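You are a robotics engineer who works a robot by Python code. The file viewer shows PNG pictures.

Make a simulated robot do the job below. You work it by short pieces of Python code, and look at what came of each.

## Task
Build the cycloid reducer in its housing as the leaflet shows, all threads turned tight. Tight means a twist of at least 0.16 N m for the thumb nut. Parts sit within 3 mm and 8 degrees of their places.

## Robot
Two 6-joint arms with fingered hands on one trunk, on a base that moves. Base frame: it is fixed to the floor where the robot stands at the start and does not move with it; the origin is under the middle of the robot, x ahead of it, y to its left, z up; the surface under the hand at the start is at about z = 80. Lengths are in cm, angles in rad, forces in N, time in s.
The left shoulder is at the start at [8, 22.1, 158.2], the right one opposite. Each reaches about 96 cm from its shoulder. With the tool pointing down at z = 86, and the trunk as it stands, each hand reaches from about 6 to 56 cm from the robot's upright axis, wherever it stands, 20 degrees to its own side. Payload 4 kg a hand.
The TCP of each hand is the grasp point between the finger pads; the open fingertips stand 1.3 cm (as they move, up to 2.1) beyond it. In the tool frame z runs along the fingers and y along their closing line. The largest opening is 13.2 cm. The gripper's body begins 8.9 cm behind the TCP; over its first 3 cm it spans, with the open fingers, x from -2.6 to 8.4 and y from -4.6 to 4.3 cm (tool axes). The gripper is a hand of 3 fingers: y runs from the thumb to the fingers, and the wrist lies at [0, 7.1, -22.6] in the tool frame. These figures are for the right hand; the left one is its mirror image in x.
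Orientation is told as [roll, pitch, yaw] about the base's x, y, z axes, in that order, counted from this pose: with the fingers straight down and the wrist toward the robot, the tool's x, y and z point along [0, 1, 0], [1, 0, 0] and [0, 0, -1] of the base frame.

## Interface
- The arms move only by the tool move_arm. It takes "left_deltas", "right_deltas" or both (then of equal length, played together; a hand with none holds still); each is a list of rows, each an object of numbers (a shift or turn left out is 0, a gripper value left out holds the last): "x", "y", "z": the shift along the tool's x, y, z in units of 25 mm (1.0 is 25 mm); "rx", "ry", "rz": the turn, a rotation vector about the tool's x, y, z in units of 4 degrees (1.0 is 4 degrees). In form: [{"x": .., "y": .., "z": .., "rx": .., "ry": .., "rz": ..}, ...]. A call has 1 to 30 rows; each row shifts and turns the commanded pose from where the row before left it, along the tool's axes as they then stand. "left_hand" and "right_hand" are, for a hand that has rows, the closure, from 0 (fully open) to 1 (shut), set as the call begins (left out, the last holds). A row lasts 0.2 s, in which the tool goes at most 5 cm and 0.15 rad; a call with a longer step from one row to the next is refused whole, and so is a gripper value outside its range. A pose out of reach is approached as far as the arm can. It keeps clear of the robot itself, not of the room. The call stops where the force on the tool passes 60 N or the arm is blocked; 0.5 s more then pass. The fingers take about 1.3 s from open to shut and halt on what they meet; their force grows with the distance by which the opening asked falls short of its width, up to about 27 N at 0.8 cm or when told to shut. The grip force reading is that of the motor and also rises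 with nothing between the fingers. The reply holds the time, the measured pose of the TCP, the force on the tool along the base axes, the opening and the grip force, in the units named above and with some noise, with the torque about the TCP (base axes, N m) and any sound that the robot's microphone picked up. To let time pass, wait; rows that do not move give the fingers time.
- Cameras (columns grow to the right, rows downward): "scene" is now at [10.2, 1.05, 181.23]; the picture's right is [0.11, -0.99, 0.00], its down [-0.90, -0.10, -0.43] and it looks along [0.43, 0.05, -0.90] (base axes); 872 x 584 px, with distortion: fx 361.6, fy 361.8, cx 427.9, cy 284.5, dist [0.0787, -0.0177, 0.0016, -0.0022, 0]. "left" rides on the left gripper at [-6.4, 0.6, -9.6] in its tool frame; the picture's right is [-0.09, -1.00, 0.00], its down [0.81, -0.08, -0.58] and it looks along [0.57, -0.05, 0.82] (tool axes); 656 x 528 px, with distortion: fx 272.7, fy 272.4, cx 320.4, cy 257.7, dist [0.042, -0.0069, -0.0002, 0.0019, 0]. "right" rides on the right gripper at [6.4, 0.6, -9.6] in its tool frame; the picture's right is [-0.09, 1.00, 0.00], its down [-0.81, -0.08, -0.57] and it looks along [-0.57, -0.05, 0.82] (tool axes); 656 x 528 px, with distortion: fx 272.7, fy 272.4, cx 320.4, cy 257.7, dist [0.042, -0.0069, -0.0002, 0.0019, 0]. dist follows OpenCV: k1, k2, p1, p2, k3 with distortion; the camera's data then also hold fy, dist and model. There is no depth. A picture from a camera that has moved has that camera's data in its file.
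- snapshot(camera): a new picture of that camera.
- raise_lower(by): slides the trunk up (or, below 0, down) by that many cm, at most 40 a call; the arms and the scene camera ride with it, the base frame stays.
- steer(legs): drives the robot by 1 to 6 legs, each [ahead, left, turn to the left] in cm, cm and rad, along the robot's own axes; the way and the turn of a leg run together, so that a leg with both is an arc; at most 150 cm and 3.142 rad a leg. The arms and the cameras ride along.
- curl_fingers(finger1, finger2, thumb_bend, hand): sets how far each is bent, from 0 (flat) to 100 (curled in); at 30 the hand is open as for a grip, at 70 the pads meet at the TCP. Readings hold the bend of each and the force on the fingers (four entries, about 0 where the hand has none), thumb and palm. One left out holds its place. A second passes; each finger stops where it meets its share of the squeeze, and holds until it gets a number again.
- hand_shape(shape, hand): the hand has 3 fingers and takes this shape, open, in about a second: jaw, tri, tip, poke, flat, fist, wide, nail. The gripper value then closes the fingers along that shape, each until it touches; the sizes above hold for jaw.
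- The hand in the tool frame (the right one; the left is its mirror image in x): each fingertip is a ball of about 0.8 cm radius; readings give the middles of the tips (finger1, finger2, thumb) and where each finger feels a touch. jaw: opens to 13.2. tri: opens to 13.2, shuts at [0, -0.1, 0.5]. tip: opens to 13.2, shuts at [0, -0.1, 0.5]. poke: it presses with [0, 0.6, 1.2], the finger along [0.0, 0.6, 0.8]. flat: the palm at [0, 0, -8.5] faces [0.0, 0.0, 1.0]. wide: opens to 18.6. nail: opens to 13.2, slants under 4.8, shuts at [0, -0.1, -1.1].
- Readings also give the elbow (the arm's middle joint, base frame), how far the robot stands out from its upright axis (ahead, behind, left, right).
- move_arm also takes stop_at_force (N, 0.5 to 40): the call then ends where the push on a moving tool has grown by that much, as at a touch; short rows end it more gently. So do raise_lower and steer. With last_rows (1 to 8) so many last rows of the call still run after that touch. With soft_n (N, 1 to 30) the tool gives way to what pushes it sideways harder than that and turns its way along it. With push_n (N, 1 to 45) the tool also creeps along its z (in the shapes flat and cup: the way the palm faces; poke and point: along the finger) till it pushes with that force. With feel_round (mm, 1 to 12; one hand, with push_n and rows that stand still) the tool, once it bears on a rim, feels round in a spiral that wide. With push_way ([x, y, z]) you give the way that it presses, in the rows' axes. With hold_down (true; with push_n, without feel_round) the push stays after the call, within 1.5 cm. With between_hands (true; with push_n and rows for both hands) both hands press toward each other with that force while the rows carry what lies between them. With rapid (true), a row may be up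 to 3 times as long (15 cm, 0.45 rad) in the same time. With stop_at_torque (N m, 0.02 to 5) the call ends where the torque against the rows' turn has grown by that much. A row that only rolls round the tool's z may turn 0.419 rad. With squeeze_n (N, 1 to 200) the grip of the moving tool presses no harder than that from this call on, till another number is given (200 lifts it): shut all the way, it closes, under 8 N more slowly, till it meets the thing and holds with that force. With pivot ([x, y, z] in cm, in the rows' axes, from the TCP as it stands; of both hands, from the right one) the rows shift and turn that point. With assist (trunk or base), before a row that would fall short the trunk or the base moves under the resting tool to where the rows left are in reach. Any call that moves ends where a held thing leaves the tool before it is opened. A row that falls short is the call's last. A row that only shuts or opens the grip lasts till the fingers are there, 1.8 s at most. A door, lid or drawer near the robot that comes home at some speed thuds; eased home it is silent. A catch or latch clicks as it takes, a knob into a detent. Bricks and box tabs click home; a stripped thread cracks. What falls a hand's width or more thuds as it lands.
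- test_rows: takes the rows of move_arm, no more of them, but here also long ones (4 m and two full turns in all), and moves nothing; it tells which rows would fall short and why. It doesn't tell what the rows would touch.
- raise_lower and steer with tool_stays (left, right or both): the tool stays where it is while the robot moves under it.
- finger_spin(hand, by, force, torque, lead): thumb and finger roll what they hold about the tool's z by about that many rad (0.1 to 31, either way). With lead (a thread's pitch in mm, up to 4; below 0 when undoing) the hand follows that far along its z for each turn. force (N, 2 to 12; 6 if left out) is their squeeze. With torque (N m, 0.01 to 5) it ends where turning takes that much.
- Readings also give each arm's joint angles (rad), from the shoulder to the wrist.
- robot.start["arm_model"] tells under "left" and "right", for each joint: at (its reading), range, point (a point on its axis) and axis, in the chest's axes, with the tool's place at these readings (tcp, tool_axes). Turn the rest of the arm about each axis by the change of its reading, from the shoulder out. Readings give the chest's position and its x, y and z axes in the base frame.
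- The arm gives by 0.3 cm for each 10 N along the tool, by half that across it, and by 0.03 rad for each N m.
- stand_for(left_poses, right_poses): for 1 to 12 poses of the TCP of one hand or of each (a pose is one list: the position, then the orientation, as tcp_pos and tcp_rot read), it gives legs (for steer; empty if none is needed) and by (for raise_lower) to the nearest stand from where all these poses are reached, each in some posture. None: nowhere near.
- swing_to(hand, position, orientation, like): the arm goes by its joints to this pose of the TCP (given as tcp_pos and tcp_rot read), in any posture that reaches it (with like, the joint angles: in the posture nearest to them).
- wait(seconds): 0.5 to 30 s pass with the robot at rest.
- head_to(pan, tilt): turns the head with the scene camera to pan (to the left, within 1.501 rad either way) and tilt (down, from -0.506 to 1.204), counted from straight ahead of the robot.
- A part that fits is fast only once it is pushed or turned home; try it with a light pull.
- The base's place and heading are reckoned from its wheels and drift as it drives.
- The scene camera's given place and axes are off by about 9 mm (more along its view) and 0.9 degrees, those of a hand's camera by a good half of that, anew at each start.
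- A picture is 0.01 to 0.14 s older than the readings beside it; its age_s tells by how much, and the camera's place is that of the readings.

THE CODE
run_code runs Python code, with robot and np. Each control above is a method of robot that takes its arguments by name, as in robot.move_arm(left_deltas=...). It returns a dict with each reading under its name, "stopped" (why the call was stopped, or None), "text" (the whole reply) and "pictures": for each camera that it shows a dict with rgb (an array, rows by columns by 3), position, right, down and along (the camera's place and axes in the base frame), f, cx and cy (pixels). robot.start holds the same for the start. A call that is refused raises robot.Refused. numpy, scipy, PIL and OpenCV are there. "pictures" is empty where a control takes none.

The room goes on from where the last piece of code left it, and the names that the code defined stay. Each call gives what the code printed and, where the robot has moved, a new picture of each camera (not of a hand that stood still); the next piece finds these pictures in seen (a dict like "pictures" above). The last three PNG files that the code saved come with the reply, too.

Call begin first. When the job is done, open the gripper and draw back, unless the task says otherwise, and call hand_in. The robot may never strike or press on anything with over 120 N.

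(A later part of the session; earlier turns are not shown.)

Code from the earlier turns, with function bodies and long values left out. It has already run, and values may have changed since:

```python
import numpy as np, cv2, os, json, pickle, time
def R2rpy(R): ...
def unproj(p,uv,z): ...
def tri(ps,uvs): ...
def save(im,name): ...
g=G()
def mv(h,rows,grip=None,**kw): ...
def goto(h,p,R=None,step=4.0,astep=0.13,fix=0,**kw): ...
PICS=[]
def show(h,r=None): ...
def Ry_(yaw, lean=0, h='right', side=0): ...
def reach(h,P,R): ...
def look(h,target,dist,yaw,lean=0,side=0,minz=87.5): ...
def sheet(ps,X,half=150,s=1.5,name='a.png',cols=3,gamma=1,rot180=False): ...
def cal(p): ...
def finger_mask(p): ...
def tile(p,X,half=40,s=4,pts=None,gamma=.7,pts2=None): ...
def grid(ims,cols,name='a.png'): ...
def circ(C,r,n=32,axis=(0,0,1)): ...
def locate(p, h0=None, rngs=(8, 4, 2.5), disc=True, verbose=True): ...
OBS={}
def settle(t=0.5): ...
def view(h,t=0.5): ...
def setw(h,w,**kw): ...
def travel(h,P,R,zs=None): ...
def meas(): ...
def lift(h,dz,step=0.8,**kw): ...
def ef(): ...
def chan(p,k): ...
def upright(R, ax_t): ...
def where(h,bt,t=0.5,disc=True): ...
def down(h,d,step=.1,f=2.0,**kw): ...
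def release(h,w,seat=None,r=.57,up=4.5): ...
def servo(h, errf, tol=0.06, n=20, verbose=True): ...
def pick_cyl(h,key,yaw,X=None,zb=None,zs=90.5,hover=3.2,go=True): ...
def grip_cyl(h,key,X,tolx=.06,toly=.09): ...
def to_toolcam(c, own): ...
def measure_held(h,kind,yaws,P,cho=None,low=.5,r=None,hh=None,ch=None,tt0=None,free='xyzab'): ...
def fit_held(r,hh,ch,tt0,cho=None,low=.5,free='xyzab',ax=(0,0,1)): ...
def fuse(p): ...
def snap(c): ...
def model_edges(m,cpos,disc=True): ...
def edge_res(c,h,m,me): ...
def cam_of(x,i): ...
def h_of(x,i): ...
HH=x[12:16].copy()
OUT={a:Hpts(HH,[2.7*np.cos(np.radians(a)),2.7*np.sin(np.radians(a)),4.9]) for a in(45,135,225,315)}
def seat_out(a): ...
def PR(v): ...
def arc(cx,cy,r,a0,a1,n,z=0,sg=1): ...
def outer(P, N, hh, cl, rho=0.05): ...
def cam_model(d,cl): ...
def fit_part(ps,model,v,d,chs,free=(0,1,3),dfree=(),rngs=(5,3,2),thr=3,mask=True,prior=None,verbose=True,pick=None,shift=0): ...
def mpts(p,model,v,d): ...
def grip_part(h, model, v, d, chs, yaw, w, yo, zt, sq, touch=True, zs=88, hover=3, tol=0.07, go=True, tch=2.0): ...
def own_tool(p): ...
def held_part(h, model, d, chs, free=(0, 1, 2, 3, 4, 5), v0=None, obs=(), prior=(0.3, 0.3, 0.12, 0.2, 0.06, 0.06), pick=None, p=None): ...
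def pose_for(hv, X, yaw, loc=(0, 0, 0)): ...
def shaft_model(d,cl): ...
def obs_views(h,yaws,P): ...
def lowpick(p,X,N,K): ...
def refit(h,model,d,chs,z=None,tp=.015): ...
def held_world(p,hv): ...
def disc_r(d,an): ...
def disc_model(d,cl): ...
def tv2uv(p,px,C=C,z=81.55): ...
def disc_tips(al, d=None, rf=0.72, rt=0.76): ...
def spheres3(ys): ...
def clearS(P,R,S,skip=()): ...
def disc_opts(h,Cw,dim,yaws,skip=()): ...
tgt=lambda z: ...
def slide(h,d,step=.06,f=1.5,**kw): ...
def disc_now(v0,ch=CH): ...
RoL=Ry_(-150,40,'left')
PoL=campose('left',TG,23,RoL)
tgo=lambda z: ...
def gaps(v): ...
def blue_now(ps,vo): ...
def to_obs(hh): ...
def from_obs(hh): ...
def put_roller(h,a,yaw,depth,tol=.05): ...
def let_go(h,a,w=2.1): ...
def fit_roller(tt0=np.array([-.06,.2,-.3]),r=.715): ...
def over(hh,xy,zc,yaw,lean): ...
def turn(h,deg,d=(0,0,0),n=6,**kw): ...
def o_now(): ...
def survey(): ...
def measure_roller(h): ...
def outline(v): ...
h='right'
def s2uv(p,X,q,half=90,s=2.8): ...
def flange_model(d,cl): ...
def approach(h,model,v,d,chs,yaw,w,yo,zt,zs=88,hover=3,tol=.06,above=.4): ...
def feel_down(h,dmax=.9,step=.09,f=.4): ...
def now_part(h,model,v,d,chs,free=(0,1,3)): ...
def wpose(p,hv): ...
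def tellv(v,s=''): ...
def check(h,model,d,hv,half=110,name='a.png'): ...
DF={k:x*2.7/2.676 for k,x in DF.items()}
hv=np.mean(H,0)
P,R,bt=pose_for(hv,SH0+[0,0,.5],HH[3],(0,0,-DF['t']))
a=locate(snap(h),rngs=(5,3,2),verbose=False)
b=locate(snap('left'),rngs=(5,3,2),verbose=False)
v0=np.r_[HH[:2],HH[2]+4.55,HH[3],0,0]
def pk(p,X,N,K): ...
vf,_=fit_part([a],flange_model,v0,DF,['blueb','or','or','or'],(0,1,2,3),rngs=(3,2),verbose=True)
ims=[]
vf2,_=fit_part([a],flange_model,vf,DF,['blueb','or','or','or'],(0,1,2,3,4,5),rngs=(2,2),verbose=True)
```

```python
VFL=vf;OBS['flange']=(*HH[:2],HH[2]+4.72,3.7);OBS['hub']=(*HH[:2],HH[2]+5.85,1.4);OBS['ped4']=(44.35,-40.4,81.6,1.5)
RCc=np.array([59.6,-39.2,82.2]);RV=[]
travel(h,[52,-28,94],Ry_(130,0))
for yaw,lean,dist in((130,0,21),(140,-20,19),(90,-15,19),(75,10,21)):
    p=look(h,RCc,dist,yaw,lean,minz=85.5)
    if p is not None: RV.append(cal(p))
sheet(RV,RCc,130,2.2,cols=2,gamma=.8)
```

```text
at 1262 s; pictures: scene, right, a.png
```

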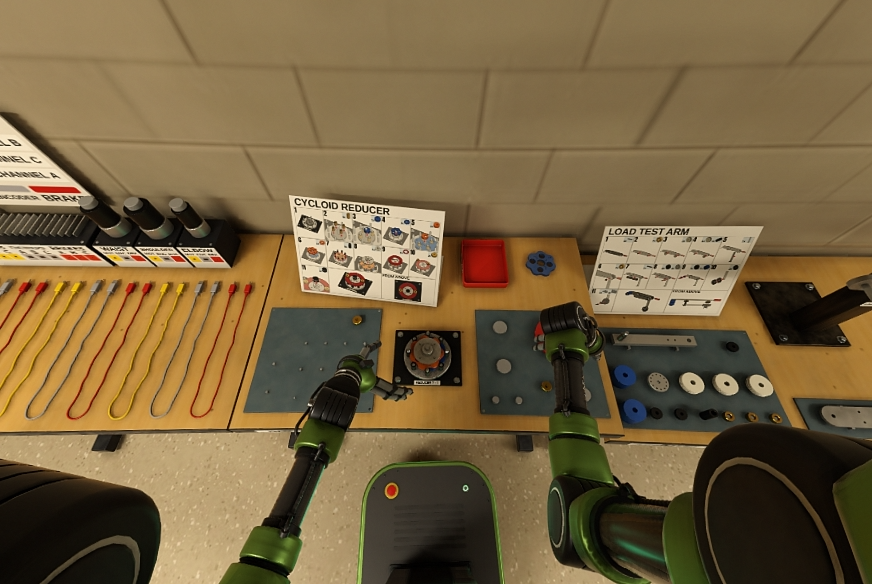

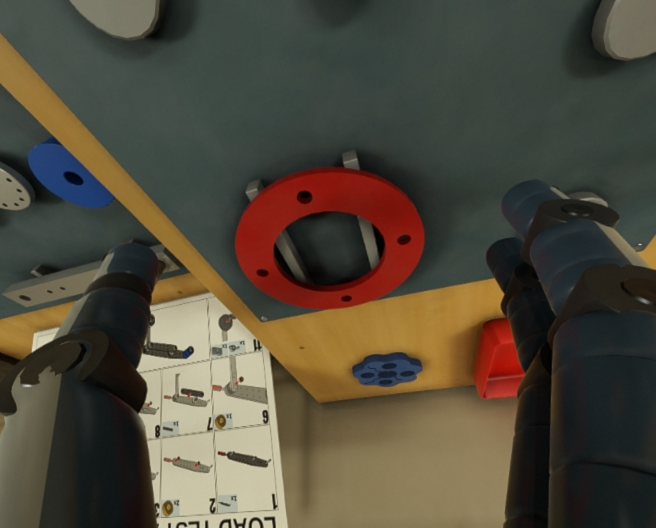

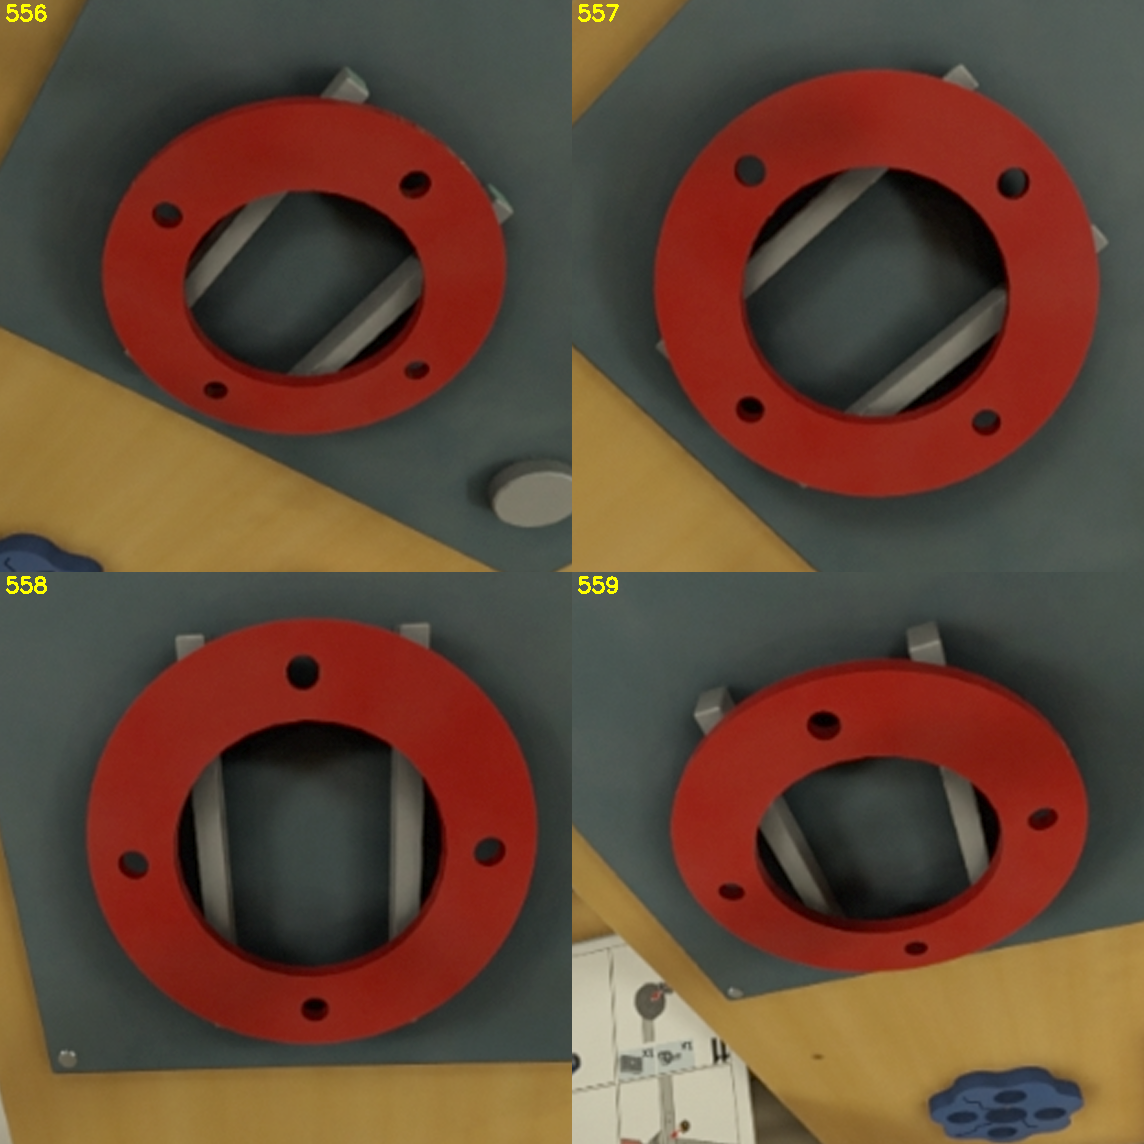

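```python
def ring_model(d,cl):
    P1,N1=outer(*arc(0,0,d['R'],0,2*np.pi,80),d['t'],cl)
    P2,N2=outer(*arc(0,0,d['Ri'],0,2*np.pi,60,sg=-1),d['t'],cl)
    Ps,Ns=[P1,P2],[N1,N2];K=[np.zeros(80),np.ones(60)]
    for k in range(4):
        a=k*np.pi/2;P,N=outer(*arc(5.2*np.cos(a),5.2*np.sin(a),d['ro'],0,2*np.pi,16,sg=-1),d['t'],cl);Ps.append(P);Ns.append(N)
        c=np.array([5.2*np.cos(a),5.2*np.sin(a)]);Q=P[:,:2]+(cl[:2]-P[:,:2])*((np.where(P[:,2]<0,0,-d['t'])-P[:,2])/(cl[2]-P[:,2]))[:,None]
        K.append(np.where(np.linalg.norm(Q-c,axis=1)<d['ro']-.05,2,-1))
    return np.vstack(Ps),np.vstack(Ns),np.concatenate(K)
c0,e=tri(RV,[s2uv(p,RCc,q,130,2.2) for p,q in zip(RV,[(415,184),(1013-572,183),(302,672-572),(823-572,724-572)])]);print(c0,e)
c1,e=tri(RV,[s2uv(p,RCc,q,130,2.2) for p,q in zip(RV,[(215,390),(750-572,409),(314,1009-572),(916-572,948-572)])]);print(c1,e,np.linalg.norm(c1-c0))
DR=dict(R=6.5,Ri=3.9,t=.6,ro=.43);CR=['red']*3
v=np.r_[(c0+c1)/2,np.arctan2(*(c1-c0)[1::-1]),0,0]
v,DR=fit_part(RV,ring_model,v,DR,CR,(0,1,2,3),('R','Ri','t','ro'),rngs=(7,4,2),shift=1)
v,DR=fit_part(RV,ring_model,v,DR,CR,(0,1,2,3,4,5),('R','Ri','t','ro'),rngs=(2,2),shift=1);VR=v
grid([tile(p,v[:3],120,2.4,mpts(p,ring_model,v,DR)) for p in RV],2)
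# rails
p=RV[2]
for q in ((190,645-572),(415,632-572)): print('rail end',unproj(p,s2uv(p,RCc,q,130,2.2),v[2]-DR['t']))
```

```text
[ 54.376 -38.27   82.381] [array([-0.1, -0.4]), array([0.4, 0.2]), array([0.1, 0.3]), array([-0.2,  0.2])]
[ 64.805 -38.78   82.409] [array([ 0.2, -0.3]), array([-0. ,  0.4]), array([0. , 0.1]), array([-0.2,  0. ])] 10.441712280970359
pos [ 59.502 -38.507  82.602] yaw -3.0 tilt [0. 0.] {'R': 6.454, 'Ri': 3.936, 't': 0.481, 'ro': 0.485} [(184, 0.26), (182, 0.16), (174, 0.13), (178, 0.42)]
pos [ 59.513 -38.514  82.589] yaw -3.0 tilt [0.3 0.1] {'R': 6.462, 'Ri': 3.953, 't': 0.555, 'ro': 0.484} [(181, 0.2), (184, 0.15), (174, 0.14), (177, 0.32)]
rail end [ 53.432 -41.185  82.034]
rail end [ 53.668 -35.249  82.034]
at 1262 s; pictures: a.png
```

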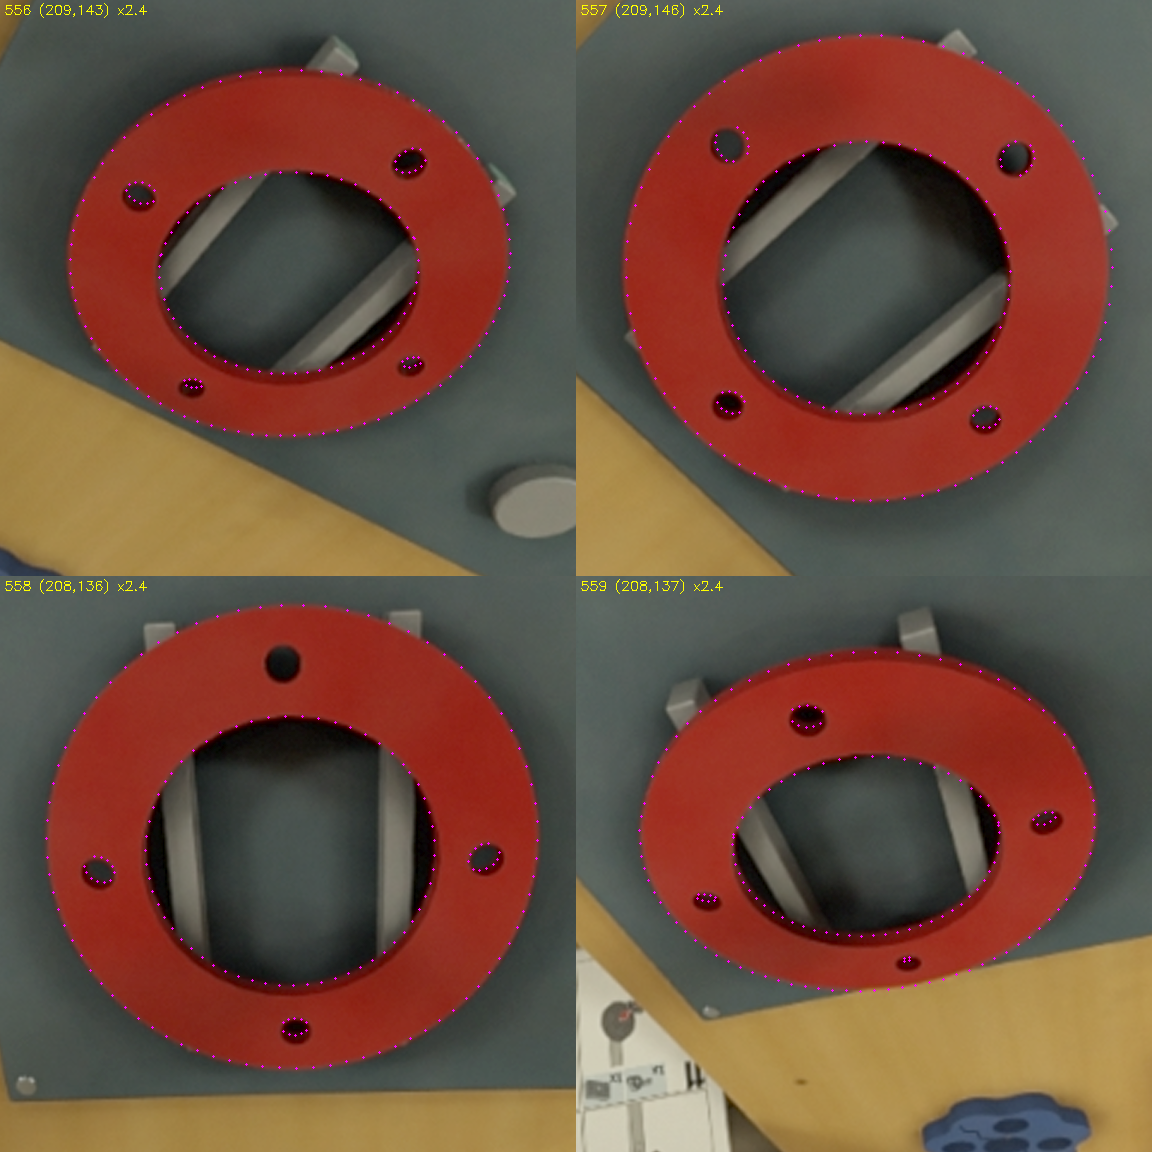

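```python
_chan2=chan if '_chan2' not in globals() else _chan2
def chan(p,k):
    if k=='redn':
        if 'ch_redn' not in p:
            im=p['rgb'].astype(float);L=(im/255)**2.2
            p['ch_redn']=np.clip(120*(im[...,0]-1.5*im[...,1])/(im[...,0]+12),-5,60)
        return p['ch_redn']
    return _chan2(p,k)
def ring_model(d,cl):
    P1,N1=outer(*arc(0,0,d['R'],0,2*np.pi,80),d['t'],cl)
    P2,N2=outer(*arc(0,0,d['Ri'],0,2*np.pi,60,sg=-1),d['t'],cl)
    Ps,Ns=[P1,P2],[N1,N2];K=[np.zeros(80),np.ones(60)]
    for k in range(4):
        a=k*np.pi/2;P,N=arc(5.2*np.cos(a),5.2*np.sin(a),d['ro'],0,2*np.pi,16,sg=-1);Ps.append(P);Ns.append(N);K.append(np.full(16,2))
    return np.vstack(Ps),np.vstack(Ns),np.concatenate(K)
CR=['redn','redn','or'];v=np.r_[(c0+c1)/2,np.arctan2(*(c1-c0)[1::-1]),0,0];DR=dict(R=6.5,Ri=3.95,t=.6,ro=.45)
v,DR=fit_part(RV,ring_model,v,DR,CR,(0,1,2,3),('R','Ri','t','ro'),rngs=(4,2,1.5),shift=10)
v,DR=fit_part(RV,ring_model,v,DR,CR,(0,1,2,3,4,5),('R','Ri','t','ro'),rngs=(1.5,1.5),shift=10);VR=v
grid([tile(p,v[:3],120,3,mpts(p,ring_model,v,DR)) for p in RV],2)
```

```text
pos [ 59.578 -38.517  82.466] yaw -2.8 tilt [0. 0.] {'R': 6.533, 'Ri': 3.861, 't': 0.565, 'ro': 0.438} [(206, 0.2), (206, 0.2), (206, 0.17), (206, 0.16)]
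pos [ 59.58  -38.518  82.464] yaw -2.8 tilt [-0.044 -0.019] {'R': 6.533, 'Ri': 3.86, 't': 0.562, 'ro': 0.438} [(206, 0.2), (206, 0.19), (206, 0.18), (206, 0.16)]
at 1262 s; pictures: a.png
```

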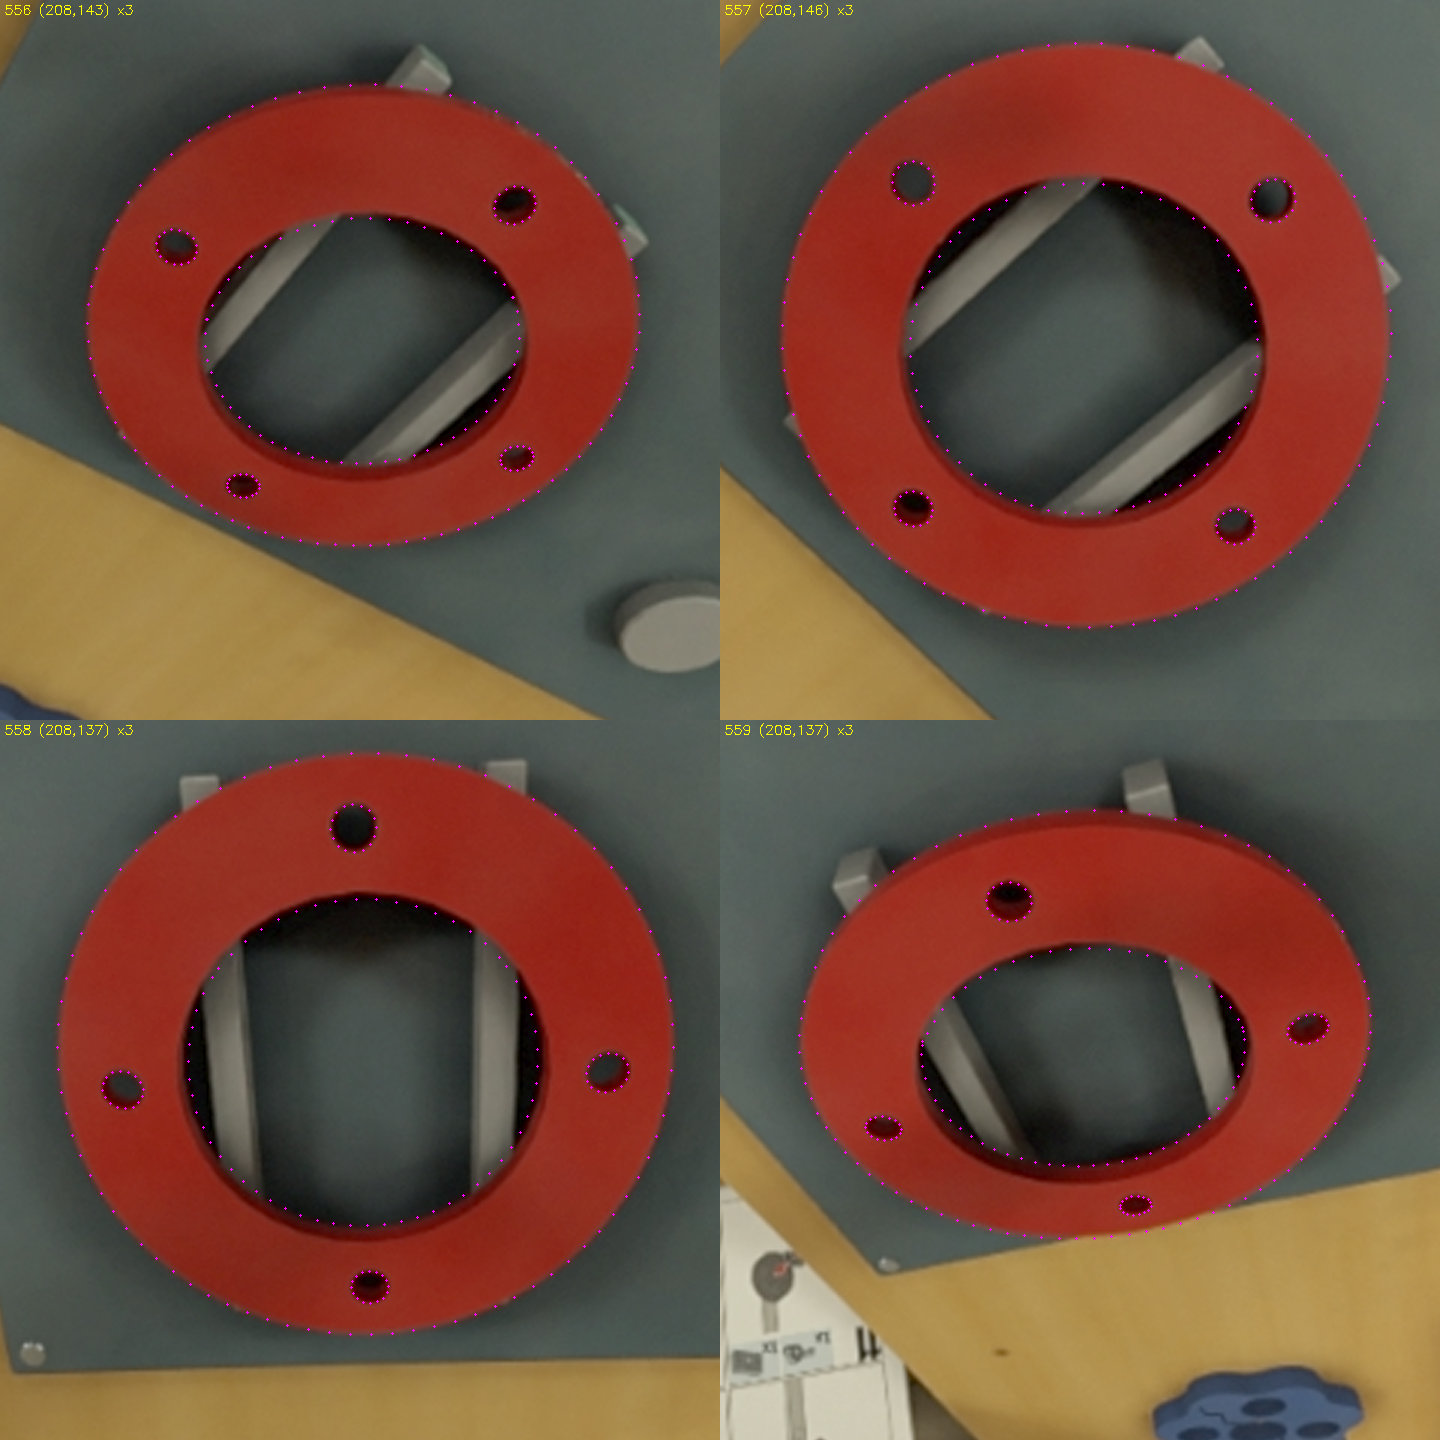

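```python
VR[4:]=0;g.half=190;zt=VR[2]-DR['t']/2+.45
print(reach(h,np.r_[VR[:2],zt],Ry_(90)),reach(h,HH[:3]+[0,0,5],Ry_(180)),reach(h,HH[:3]+[0,0,12],Ry_(180)))
v=approach(h,ring_model,VR,DR,CR,90,13.2,.0,zt,zs=88,hover=3.5,tol=.06,above=1.5)
v=now_part(h,ring_model,v,DR,CR,(0,1,2,3))
r=down(h,g.tt[2]-(.45-DR['t']/2),.15,2.5);r=settle();show(h);print(r[h+'_fingertips'],r.get(h+'_touch'))
v=now_part(h,ring_model,v,DR,CR,(0,1,2,3));grid(g.ims,3)
```

```text
0.8334731744542718 0.7191108138262403 0.596344509812377
pos [ 59.53  -38.563  82.464] yaw -2.8 tilt [0. 0.] {} [(203, 0.28)]
in tool [-0.038  0.049  1.688] yaw -2.8 tilt [0. 0.] [(197, 0.3)]
right t 1273.2 pos [ 59.49 -38.71  82.51] rpy [-0.2 -0.3 89.8] F [0.4 0.1 0.4] T [ 0.01  0.01 -0.03] w 13.19 gf 0.1 ff [0.0, 0.0, 0.0, 0.0, 0.0, 0.1] []
[[1.2, 7.39, 0.49], [-1.23, 7.45, 0.5], [0.04, -7.49, 0.4]] None
in tool [-0.054  0.092  0.17 ] yaw -2.8 tilt [0. 0.] [(189, 0.3)]
at 1274 s; pictures: scene, right, a.png
```

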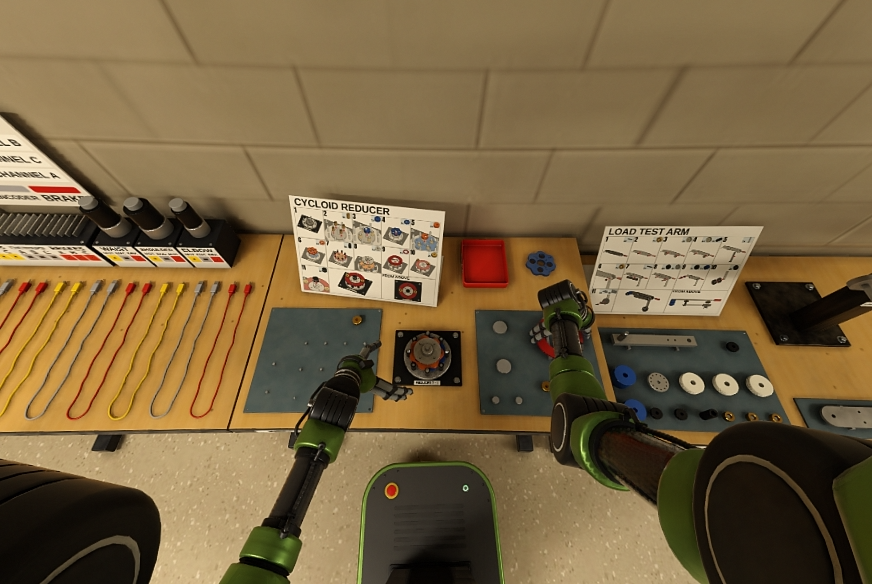

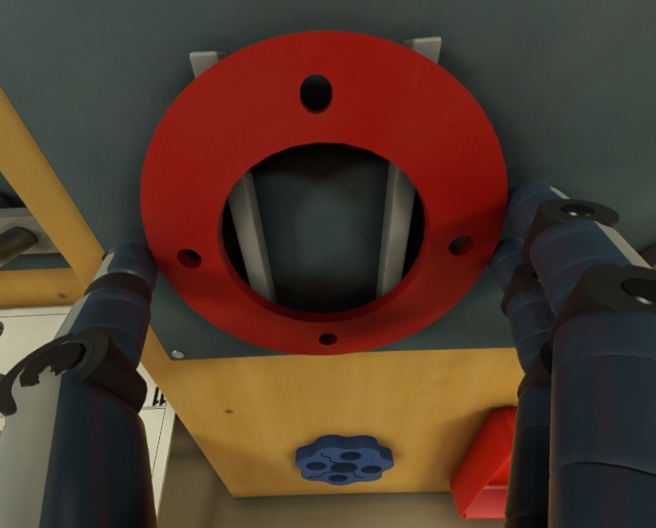

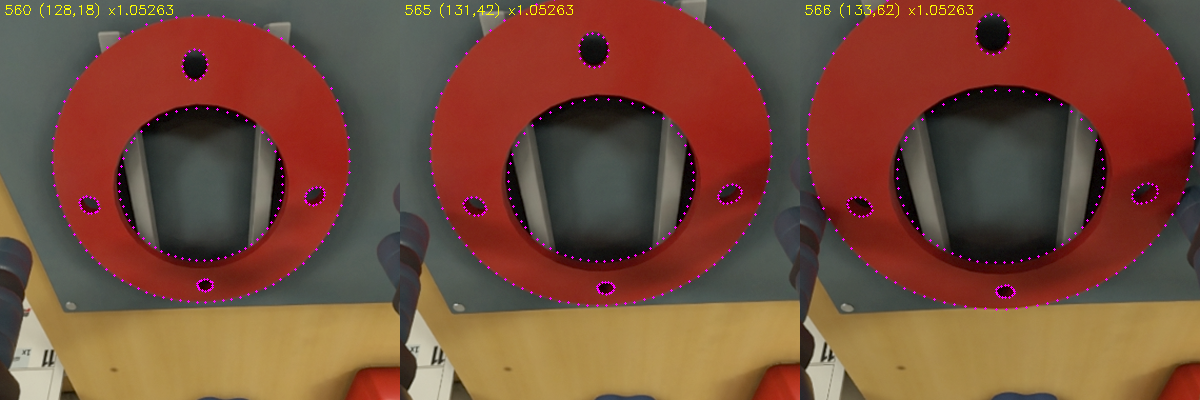

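```python
r=mv(h,[{}],1.0,squeeze_n=7);r=settle();show(h);print(r[h+'_fingertips'],r.get(h+'_touch'))
g.ims=[];lift(h,.6,.15);r=settle();show(h);hv=held_part(h,ring_model,DR,CR)
if r[h+'_gripper_width']>11.5 and np.abs(hv[4:]).max()<.08:
    lift(h,2.5,.4);r=settle();show(h);hv=held_part(h,ring_model,DR,CR,v0=hv)
grid(g.ims[-2:],2)
```

```text
right t 1275.4 pos [ 59.49 -38.7   82.51] rpy [-0.2 -0.3 89.8] F [ 0.9 -0.3  0.4] T [ 0.03 -0.   -0.03] w 12.64 gf 6.6 ff [3.3, 3.4, 0.1, 0.0, 6.8, 0.0] []
[[1.21, 6.9, 0.6], [-1.18, 7.03, 0.57], [-0.02, -7.24, 0.41]] [[1.06, 6.45, 0.4], [-0.97, 6.4, 0.36], [0.11, -6.4, 0.29]]
right t 1277.1 pos [ 59.53 -38.57  83.2 ] rpy [-0.2 -0.3 89.8] F [ 0.1  0.7 -0.7] T [ 0.04  0.01 -0.04] w 12.64 gf 7.1 ff [3.3, 3.5, 0.0, 0.0, 6.5, 0.1] []
pos [-0.03  -0.003 -0.211] yaw -182.7 tilt [ 0.116 -0.343] {} [(181, 0.36)]
right t 1279.9 pos [ 59.58 -38.58  85.82] rpy [-0.1 -0.3 89.8] F [-0.1 -0.3 -1.7] T [ 0.03 -0.01  0.01] w 12.62 gf 7.1 ff [3.5, 3.7, 0.1, 0.0, 6.9, 0.1] []
pos [-0.044 -0.054 -0.204] yaw -182.8 tilt [-1.065 -0.007] {} [(159, 0.49)]
at 1280 s; pictures: scene, right, a.png
```

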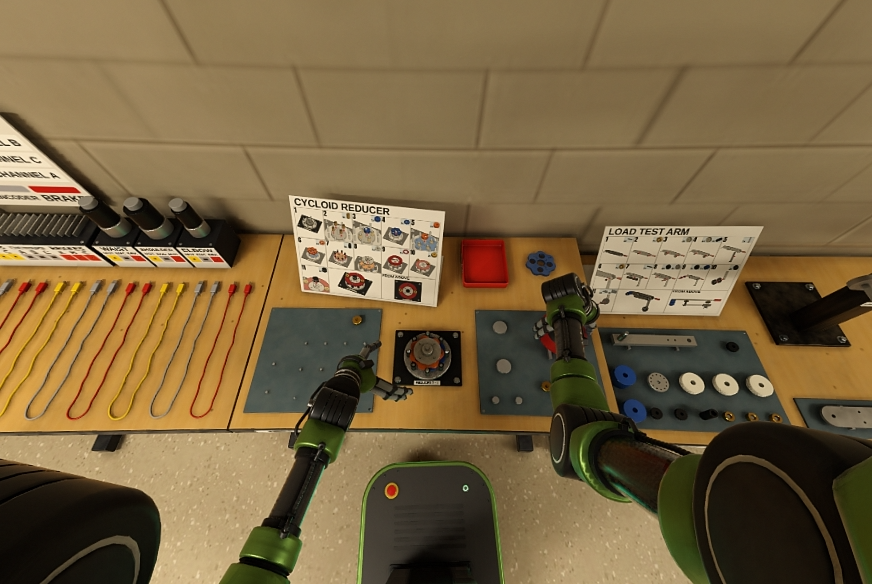

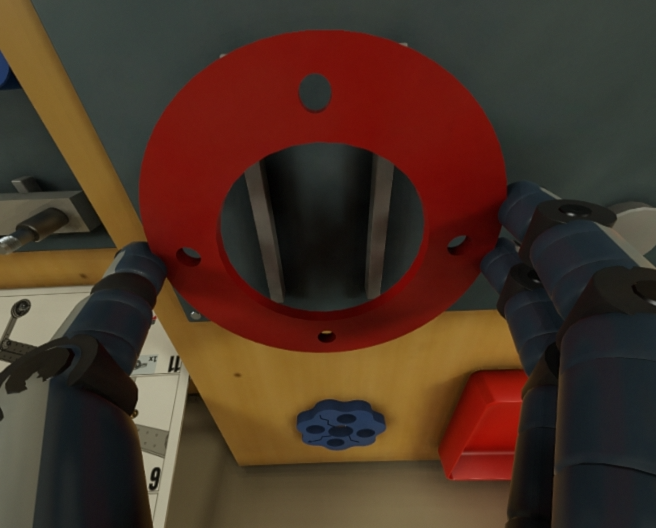

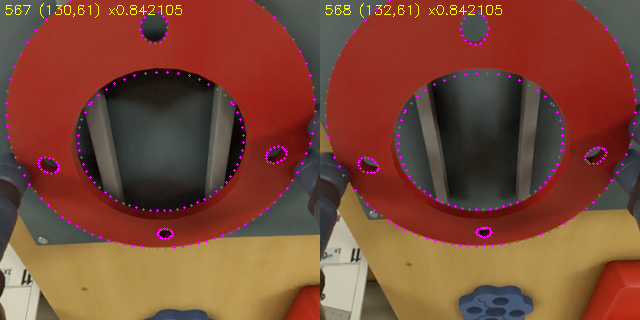

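```python
def ring_model(d,cl):
    P1,N1=outer(*arc(0,0,d['R'],0,2*np.pi,80),d['t'],cl)
    P2,N2=outer(*arc(0,0,d['Ri'],0,2*np.pi,60,sg=-1),d['t'],cl)
    Ps,Ns=[P1,P2],[N1,N2];K=[np.zeros(80),np.ones(60)]
    for k in range(4):
        a=k*np.pi/2;c=np.array([5.2*np.cos(a),5.2*np.sin(a)])
        P,N=arc(*c,d['ro'],0,2*np.pi,24,sg=-1);Ps.append(P);Ns.append(N)
        far=((cl-P)*N).sum(1)>0
        Q=P[:,:2]+(cl[:2]-P[:,:2])*((-d['t'])/(cl[2]))
        see=np.linalg.norm(Q-c,axis=1)<d['ro']-.03
        wall=far&(((cl-P)*N).sum(1)/cl[2]*d['t']>.2)
        K.append(np.where(~far&see,2,np.where(wall,3,-1)))
    return np.vstack(Ps),np.vstack(Ns),np.concatenate(K)
CR=['redn','redn','red','or']
p=view(h);a=own_tool(p);a['fm']=finger_mask(p)
hv,DR=fit_part([a],ring_model,hv,dict(DR,Ri=3.95),CR,(0,1,2,3,4,5),('R','Ri','t','ro'),rngs=(4,3,2,1.5),thr=1.5,prior=(.3,.3,.3,.2,.06,.06))
save(tile(a,hv[:3]+[1.3,0,0],200,3.5,mpts(a,ring_model,hv,DR)),'a.png')
```

```text
pos [-0.007 -0.053 -0.171] yaw -182.7 tilt [-1.159  0.001] {'R': 6.492, 'Ri': 3.975, 't': 0.579, 'ro': 0.453} [(178, 0.14)]
at 1281 s; pictures: scene, a.png
```

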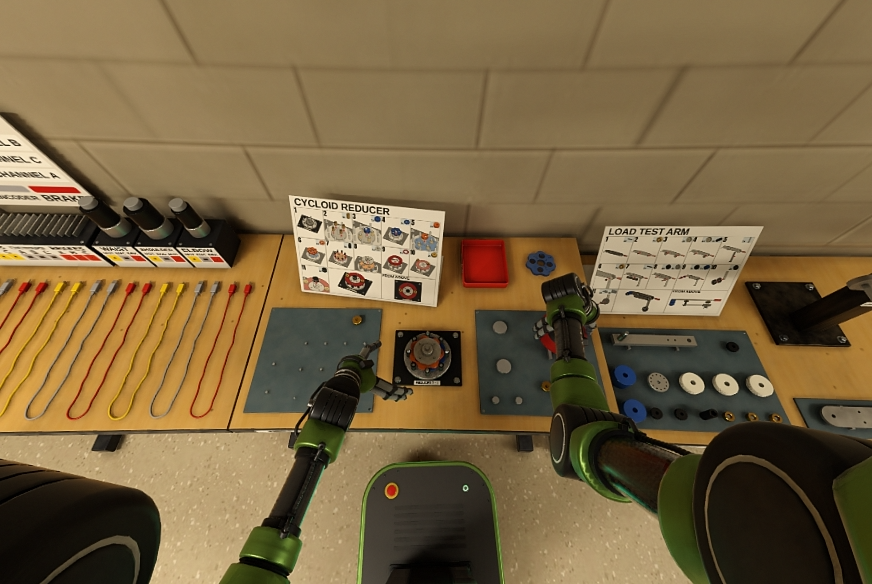

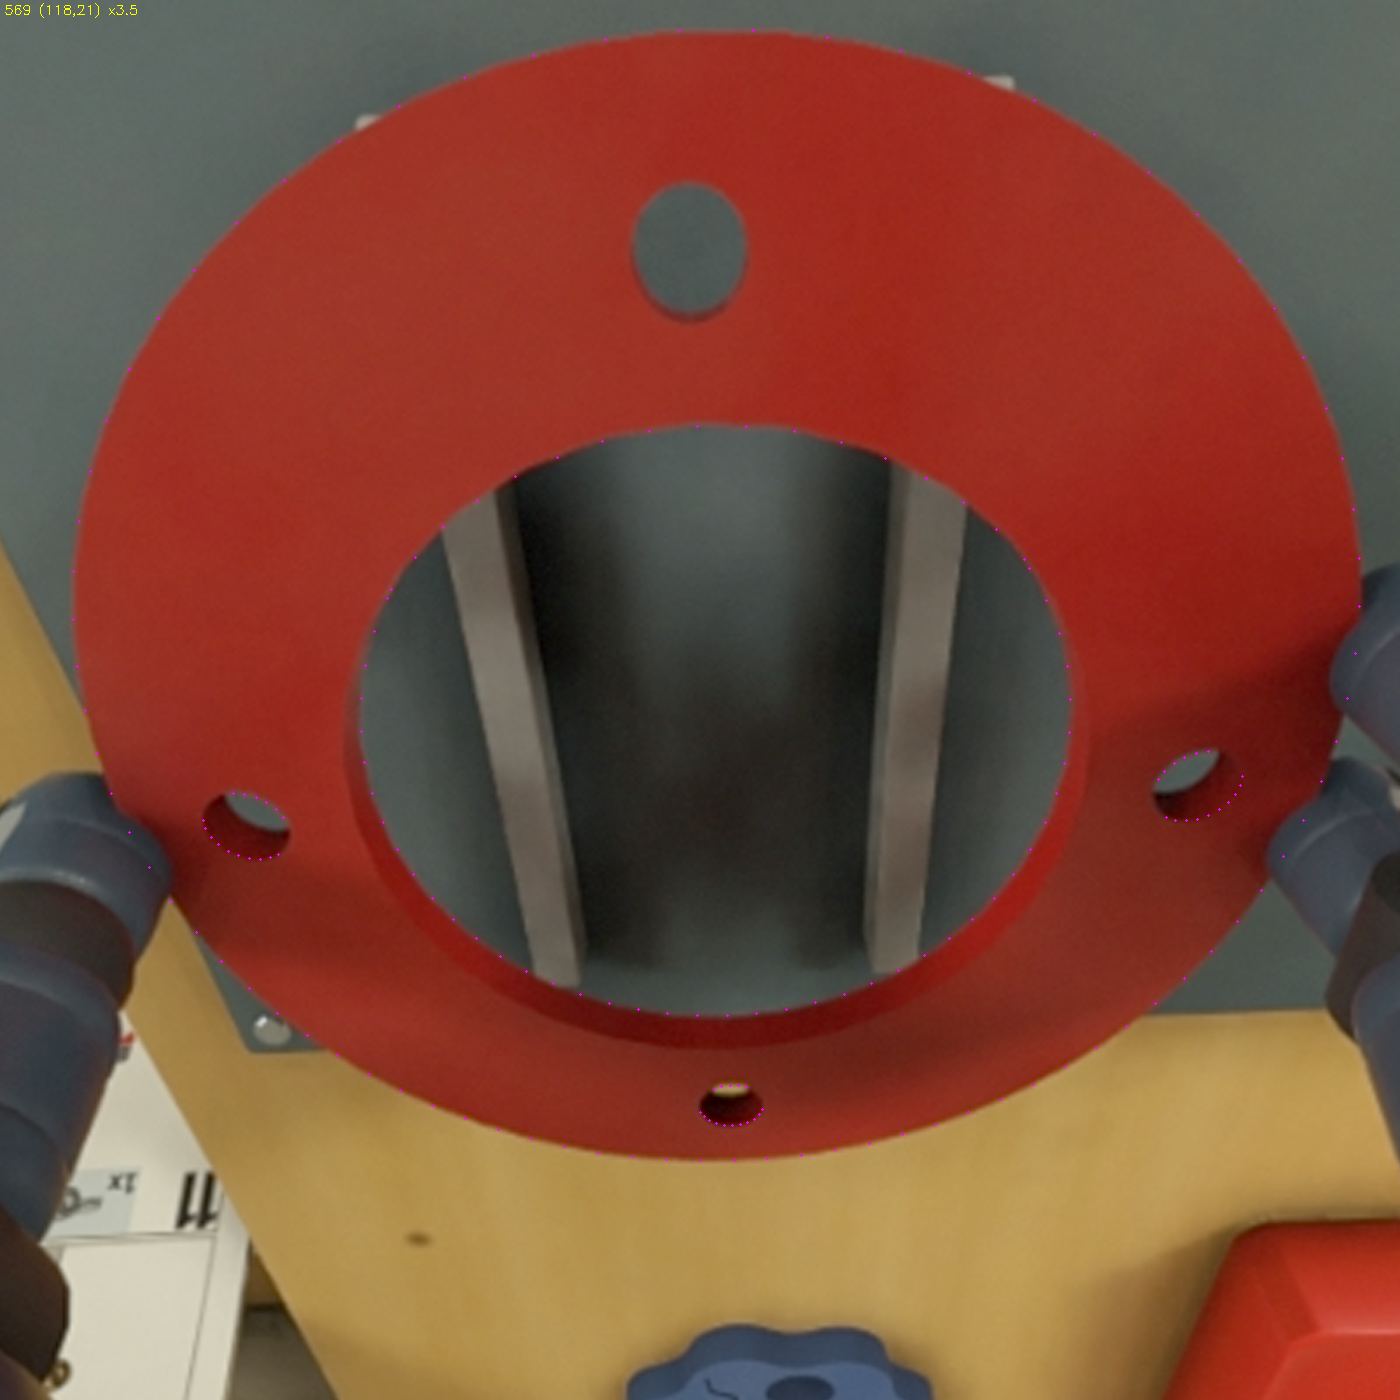

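```python
_rm=ring_model
def ring_model(d,cl):
    P,N,K=_rm(d,cl);P=P.copy()
    for k in range(4):
        c=5.2*np.array([np.cos(k*np.pi/2),np.sin(k*np.pi/2)]);s=slice(140+24*k,164+24*k)
        if np.linalg.norm(cl[:2]-c)*d['t']/abs(cl[2])<.2:
            P[s],_=outer(P[s],N[s],d['t'],cl);K[s]=1
    return P,N,K
hv,DR=fit_part([a],ring_model,hv,DR,CR,(0,1,2,3,4,5),('R','Ri','t','ro'),rngs=(2,1.5),thr=1.5,prior=(.3,.3,.3,.2,.06,.06))
P,R,bt=pose_for(hv,HH[:3]+[0,0,8.3],HH[3]+np.pi/2,(0,0,-DR['t']));print(P,np.degrees(R2rpy(R)),bt)
goto('left',PoL-RoL[:,2]*2+[0,1,0],RoL,step=1.5)
travel(h,[55,-25,92],Ry_(130),92);travel(h,P,R,92);settle()
a,b,vw=check(h,ring_model,DR,hv,200);print(a['nedge'],b['nedge'])
```

```text
pos [-0.017 -0.052 -0.181] yaw -182.7 tilt [-1.191  0.019] {'R': 6.501, 'Ri': 3.981, 't': 0.581, 'ro': 0.459} [(202, 0.16)]
[55.374 -1.368 89.947] [ -1.191   0.019 179.91 ] [-0.005  0.052  0.762]
 housing frame [-0.081 -0.028  8.59 ] yaw 89.98 tilt [0.006 0.004]
38 98
at 1290 s; pictures: scene, right, left, a.png
```

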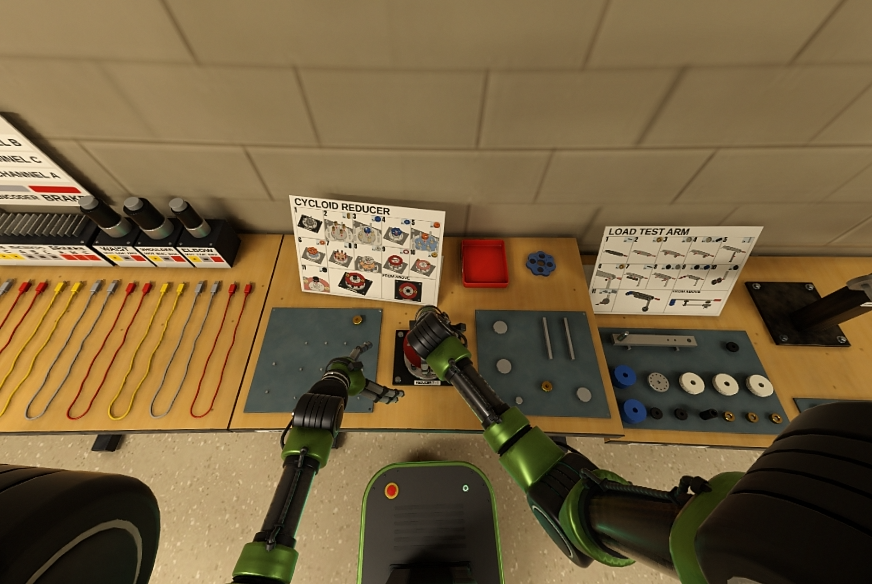

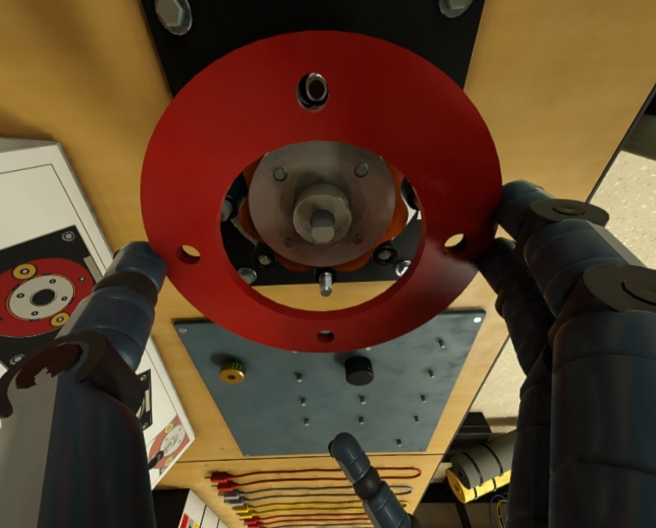

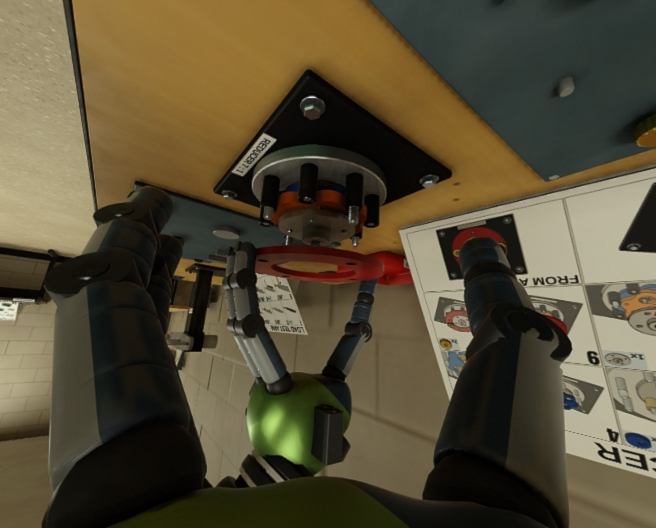

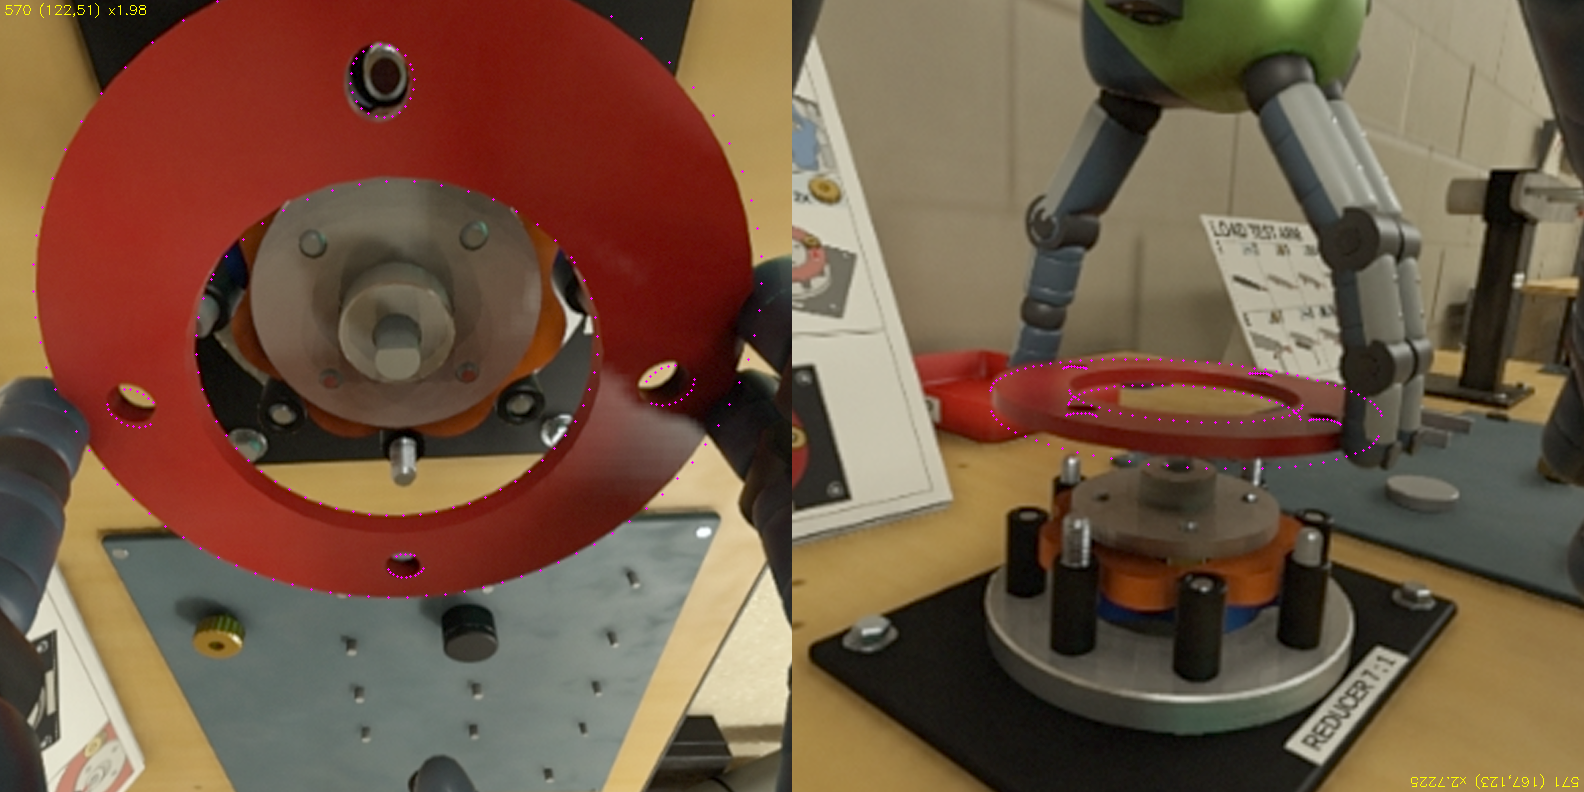

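```python
r=settle();show(h);print(r[h+'_fingertips'],r.get(h+'_touch'))
p=cal(snap(h));a=own_tool(p);a['fm']=finger_mask(p)
hv1,_=fit_part([a],ring_model,hv,DR,CR,(0,1,2,3,4,5),rngs=(9,6,4,2,1.5),thr=1.5,prior=(.3,.3,.3,.2,.1,.1));print(hv1-hv)
a,b,vw=check(h,ring_model,DR,hv1,200)
```

```text
right t 1290.7 pos [55.33 -1.49 89.92] rpy [ -1.2   0.1 179.9] F [-0.5  0.3 -2. ] T [-0.01 -0.   -0.02] w 12.77 gf 7.4 ff [3.3, 3.4, 0.1, 0.0, 6.2, 0.0] []
[[1.24, 7.09, 0.58], [-1.21, 7.03, 0.61], [-0.06, -7.08, 0.49]] [[1.14, 6.4, 0.39], [-0.97, 6.43, 0.37], [0.18, -6.46, 0.35]]
pos [ 0.009 -0.011 -0.297] yaw -182.6 tilt [0.162 0.196] {} [(194, 0.42)]
[ 0.026  0.041 -0.116  0.002  0.024  0.003]
 housing frame [ 0.042 -0.213  8.68 ] yaw 90.05 tilt [ 0.148 -1.265]
at 1291 s; pictures: scene, a.png
```

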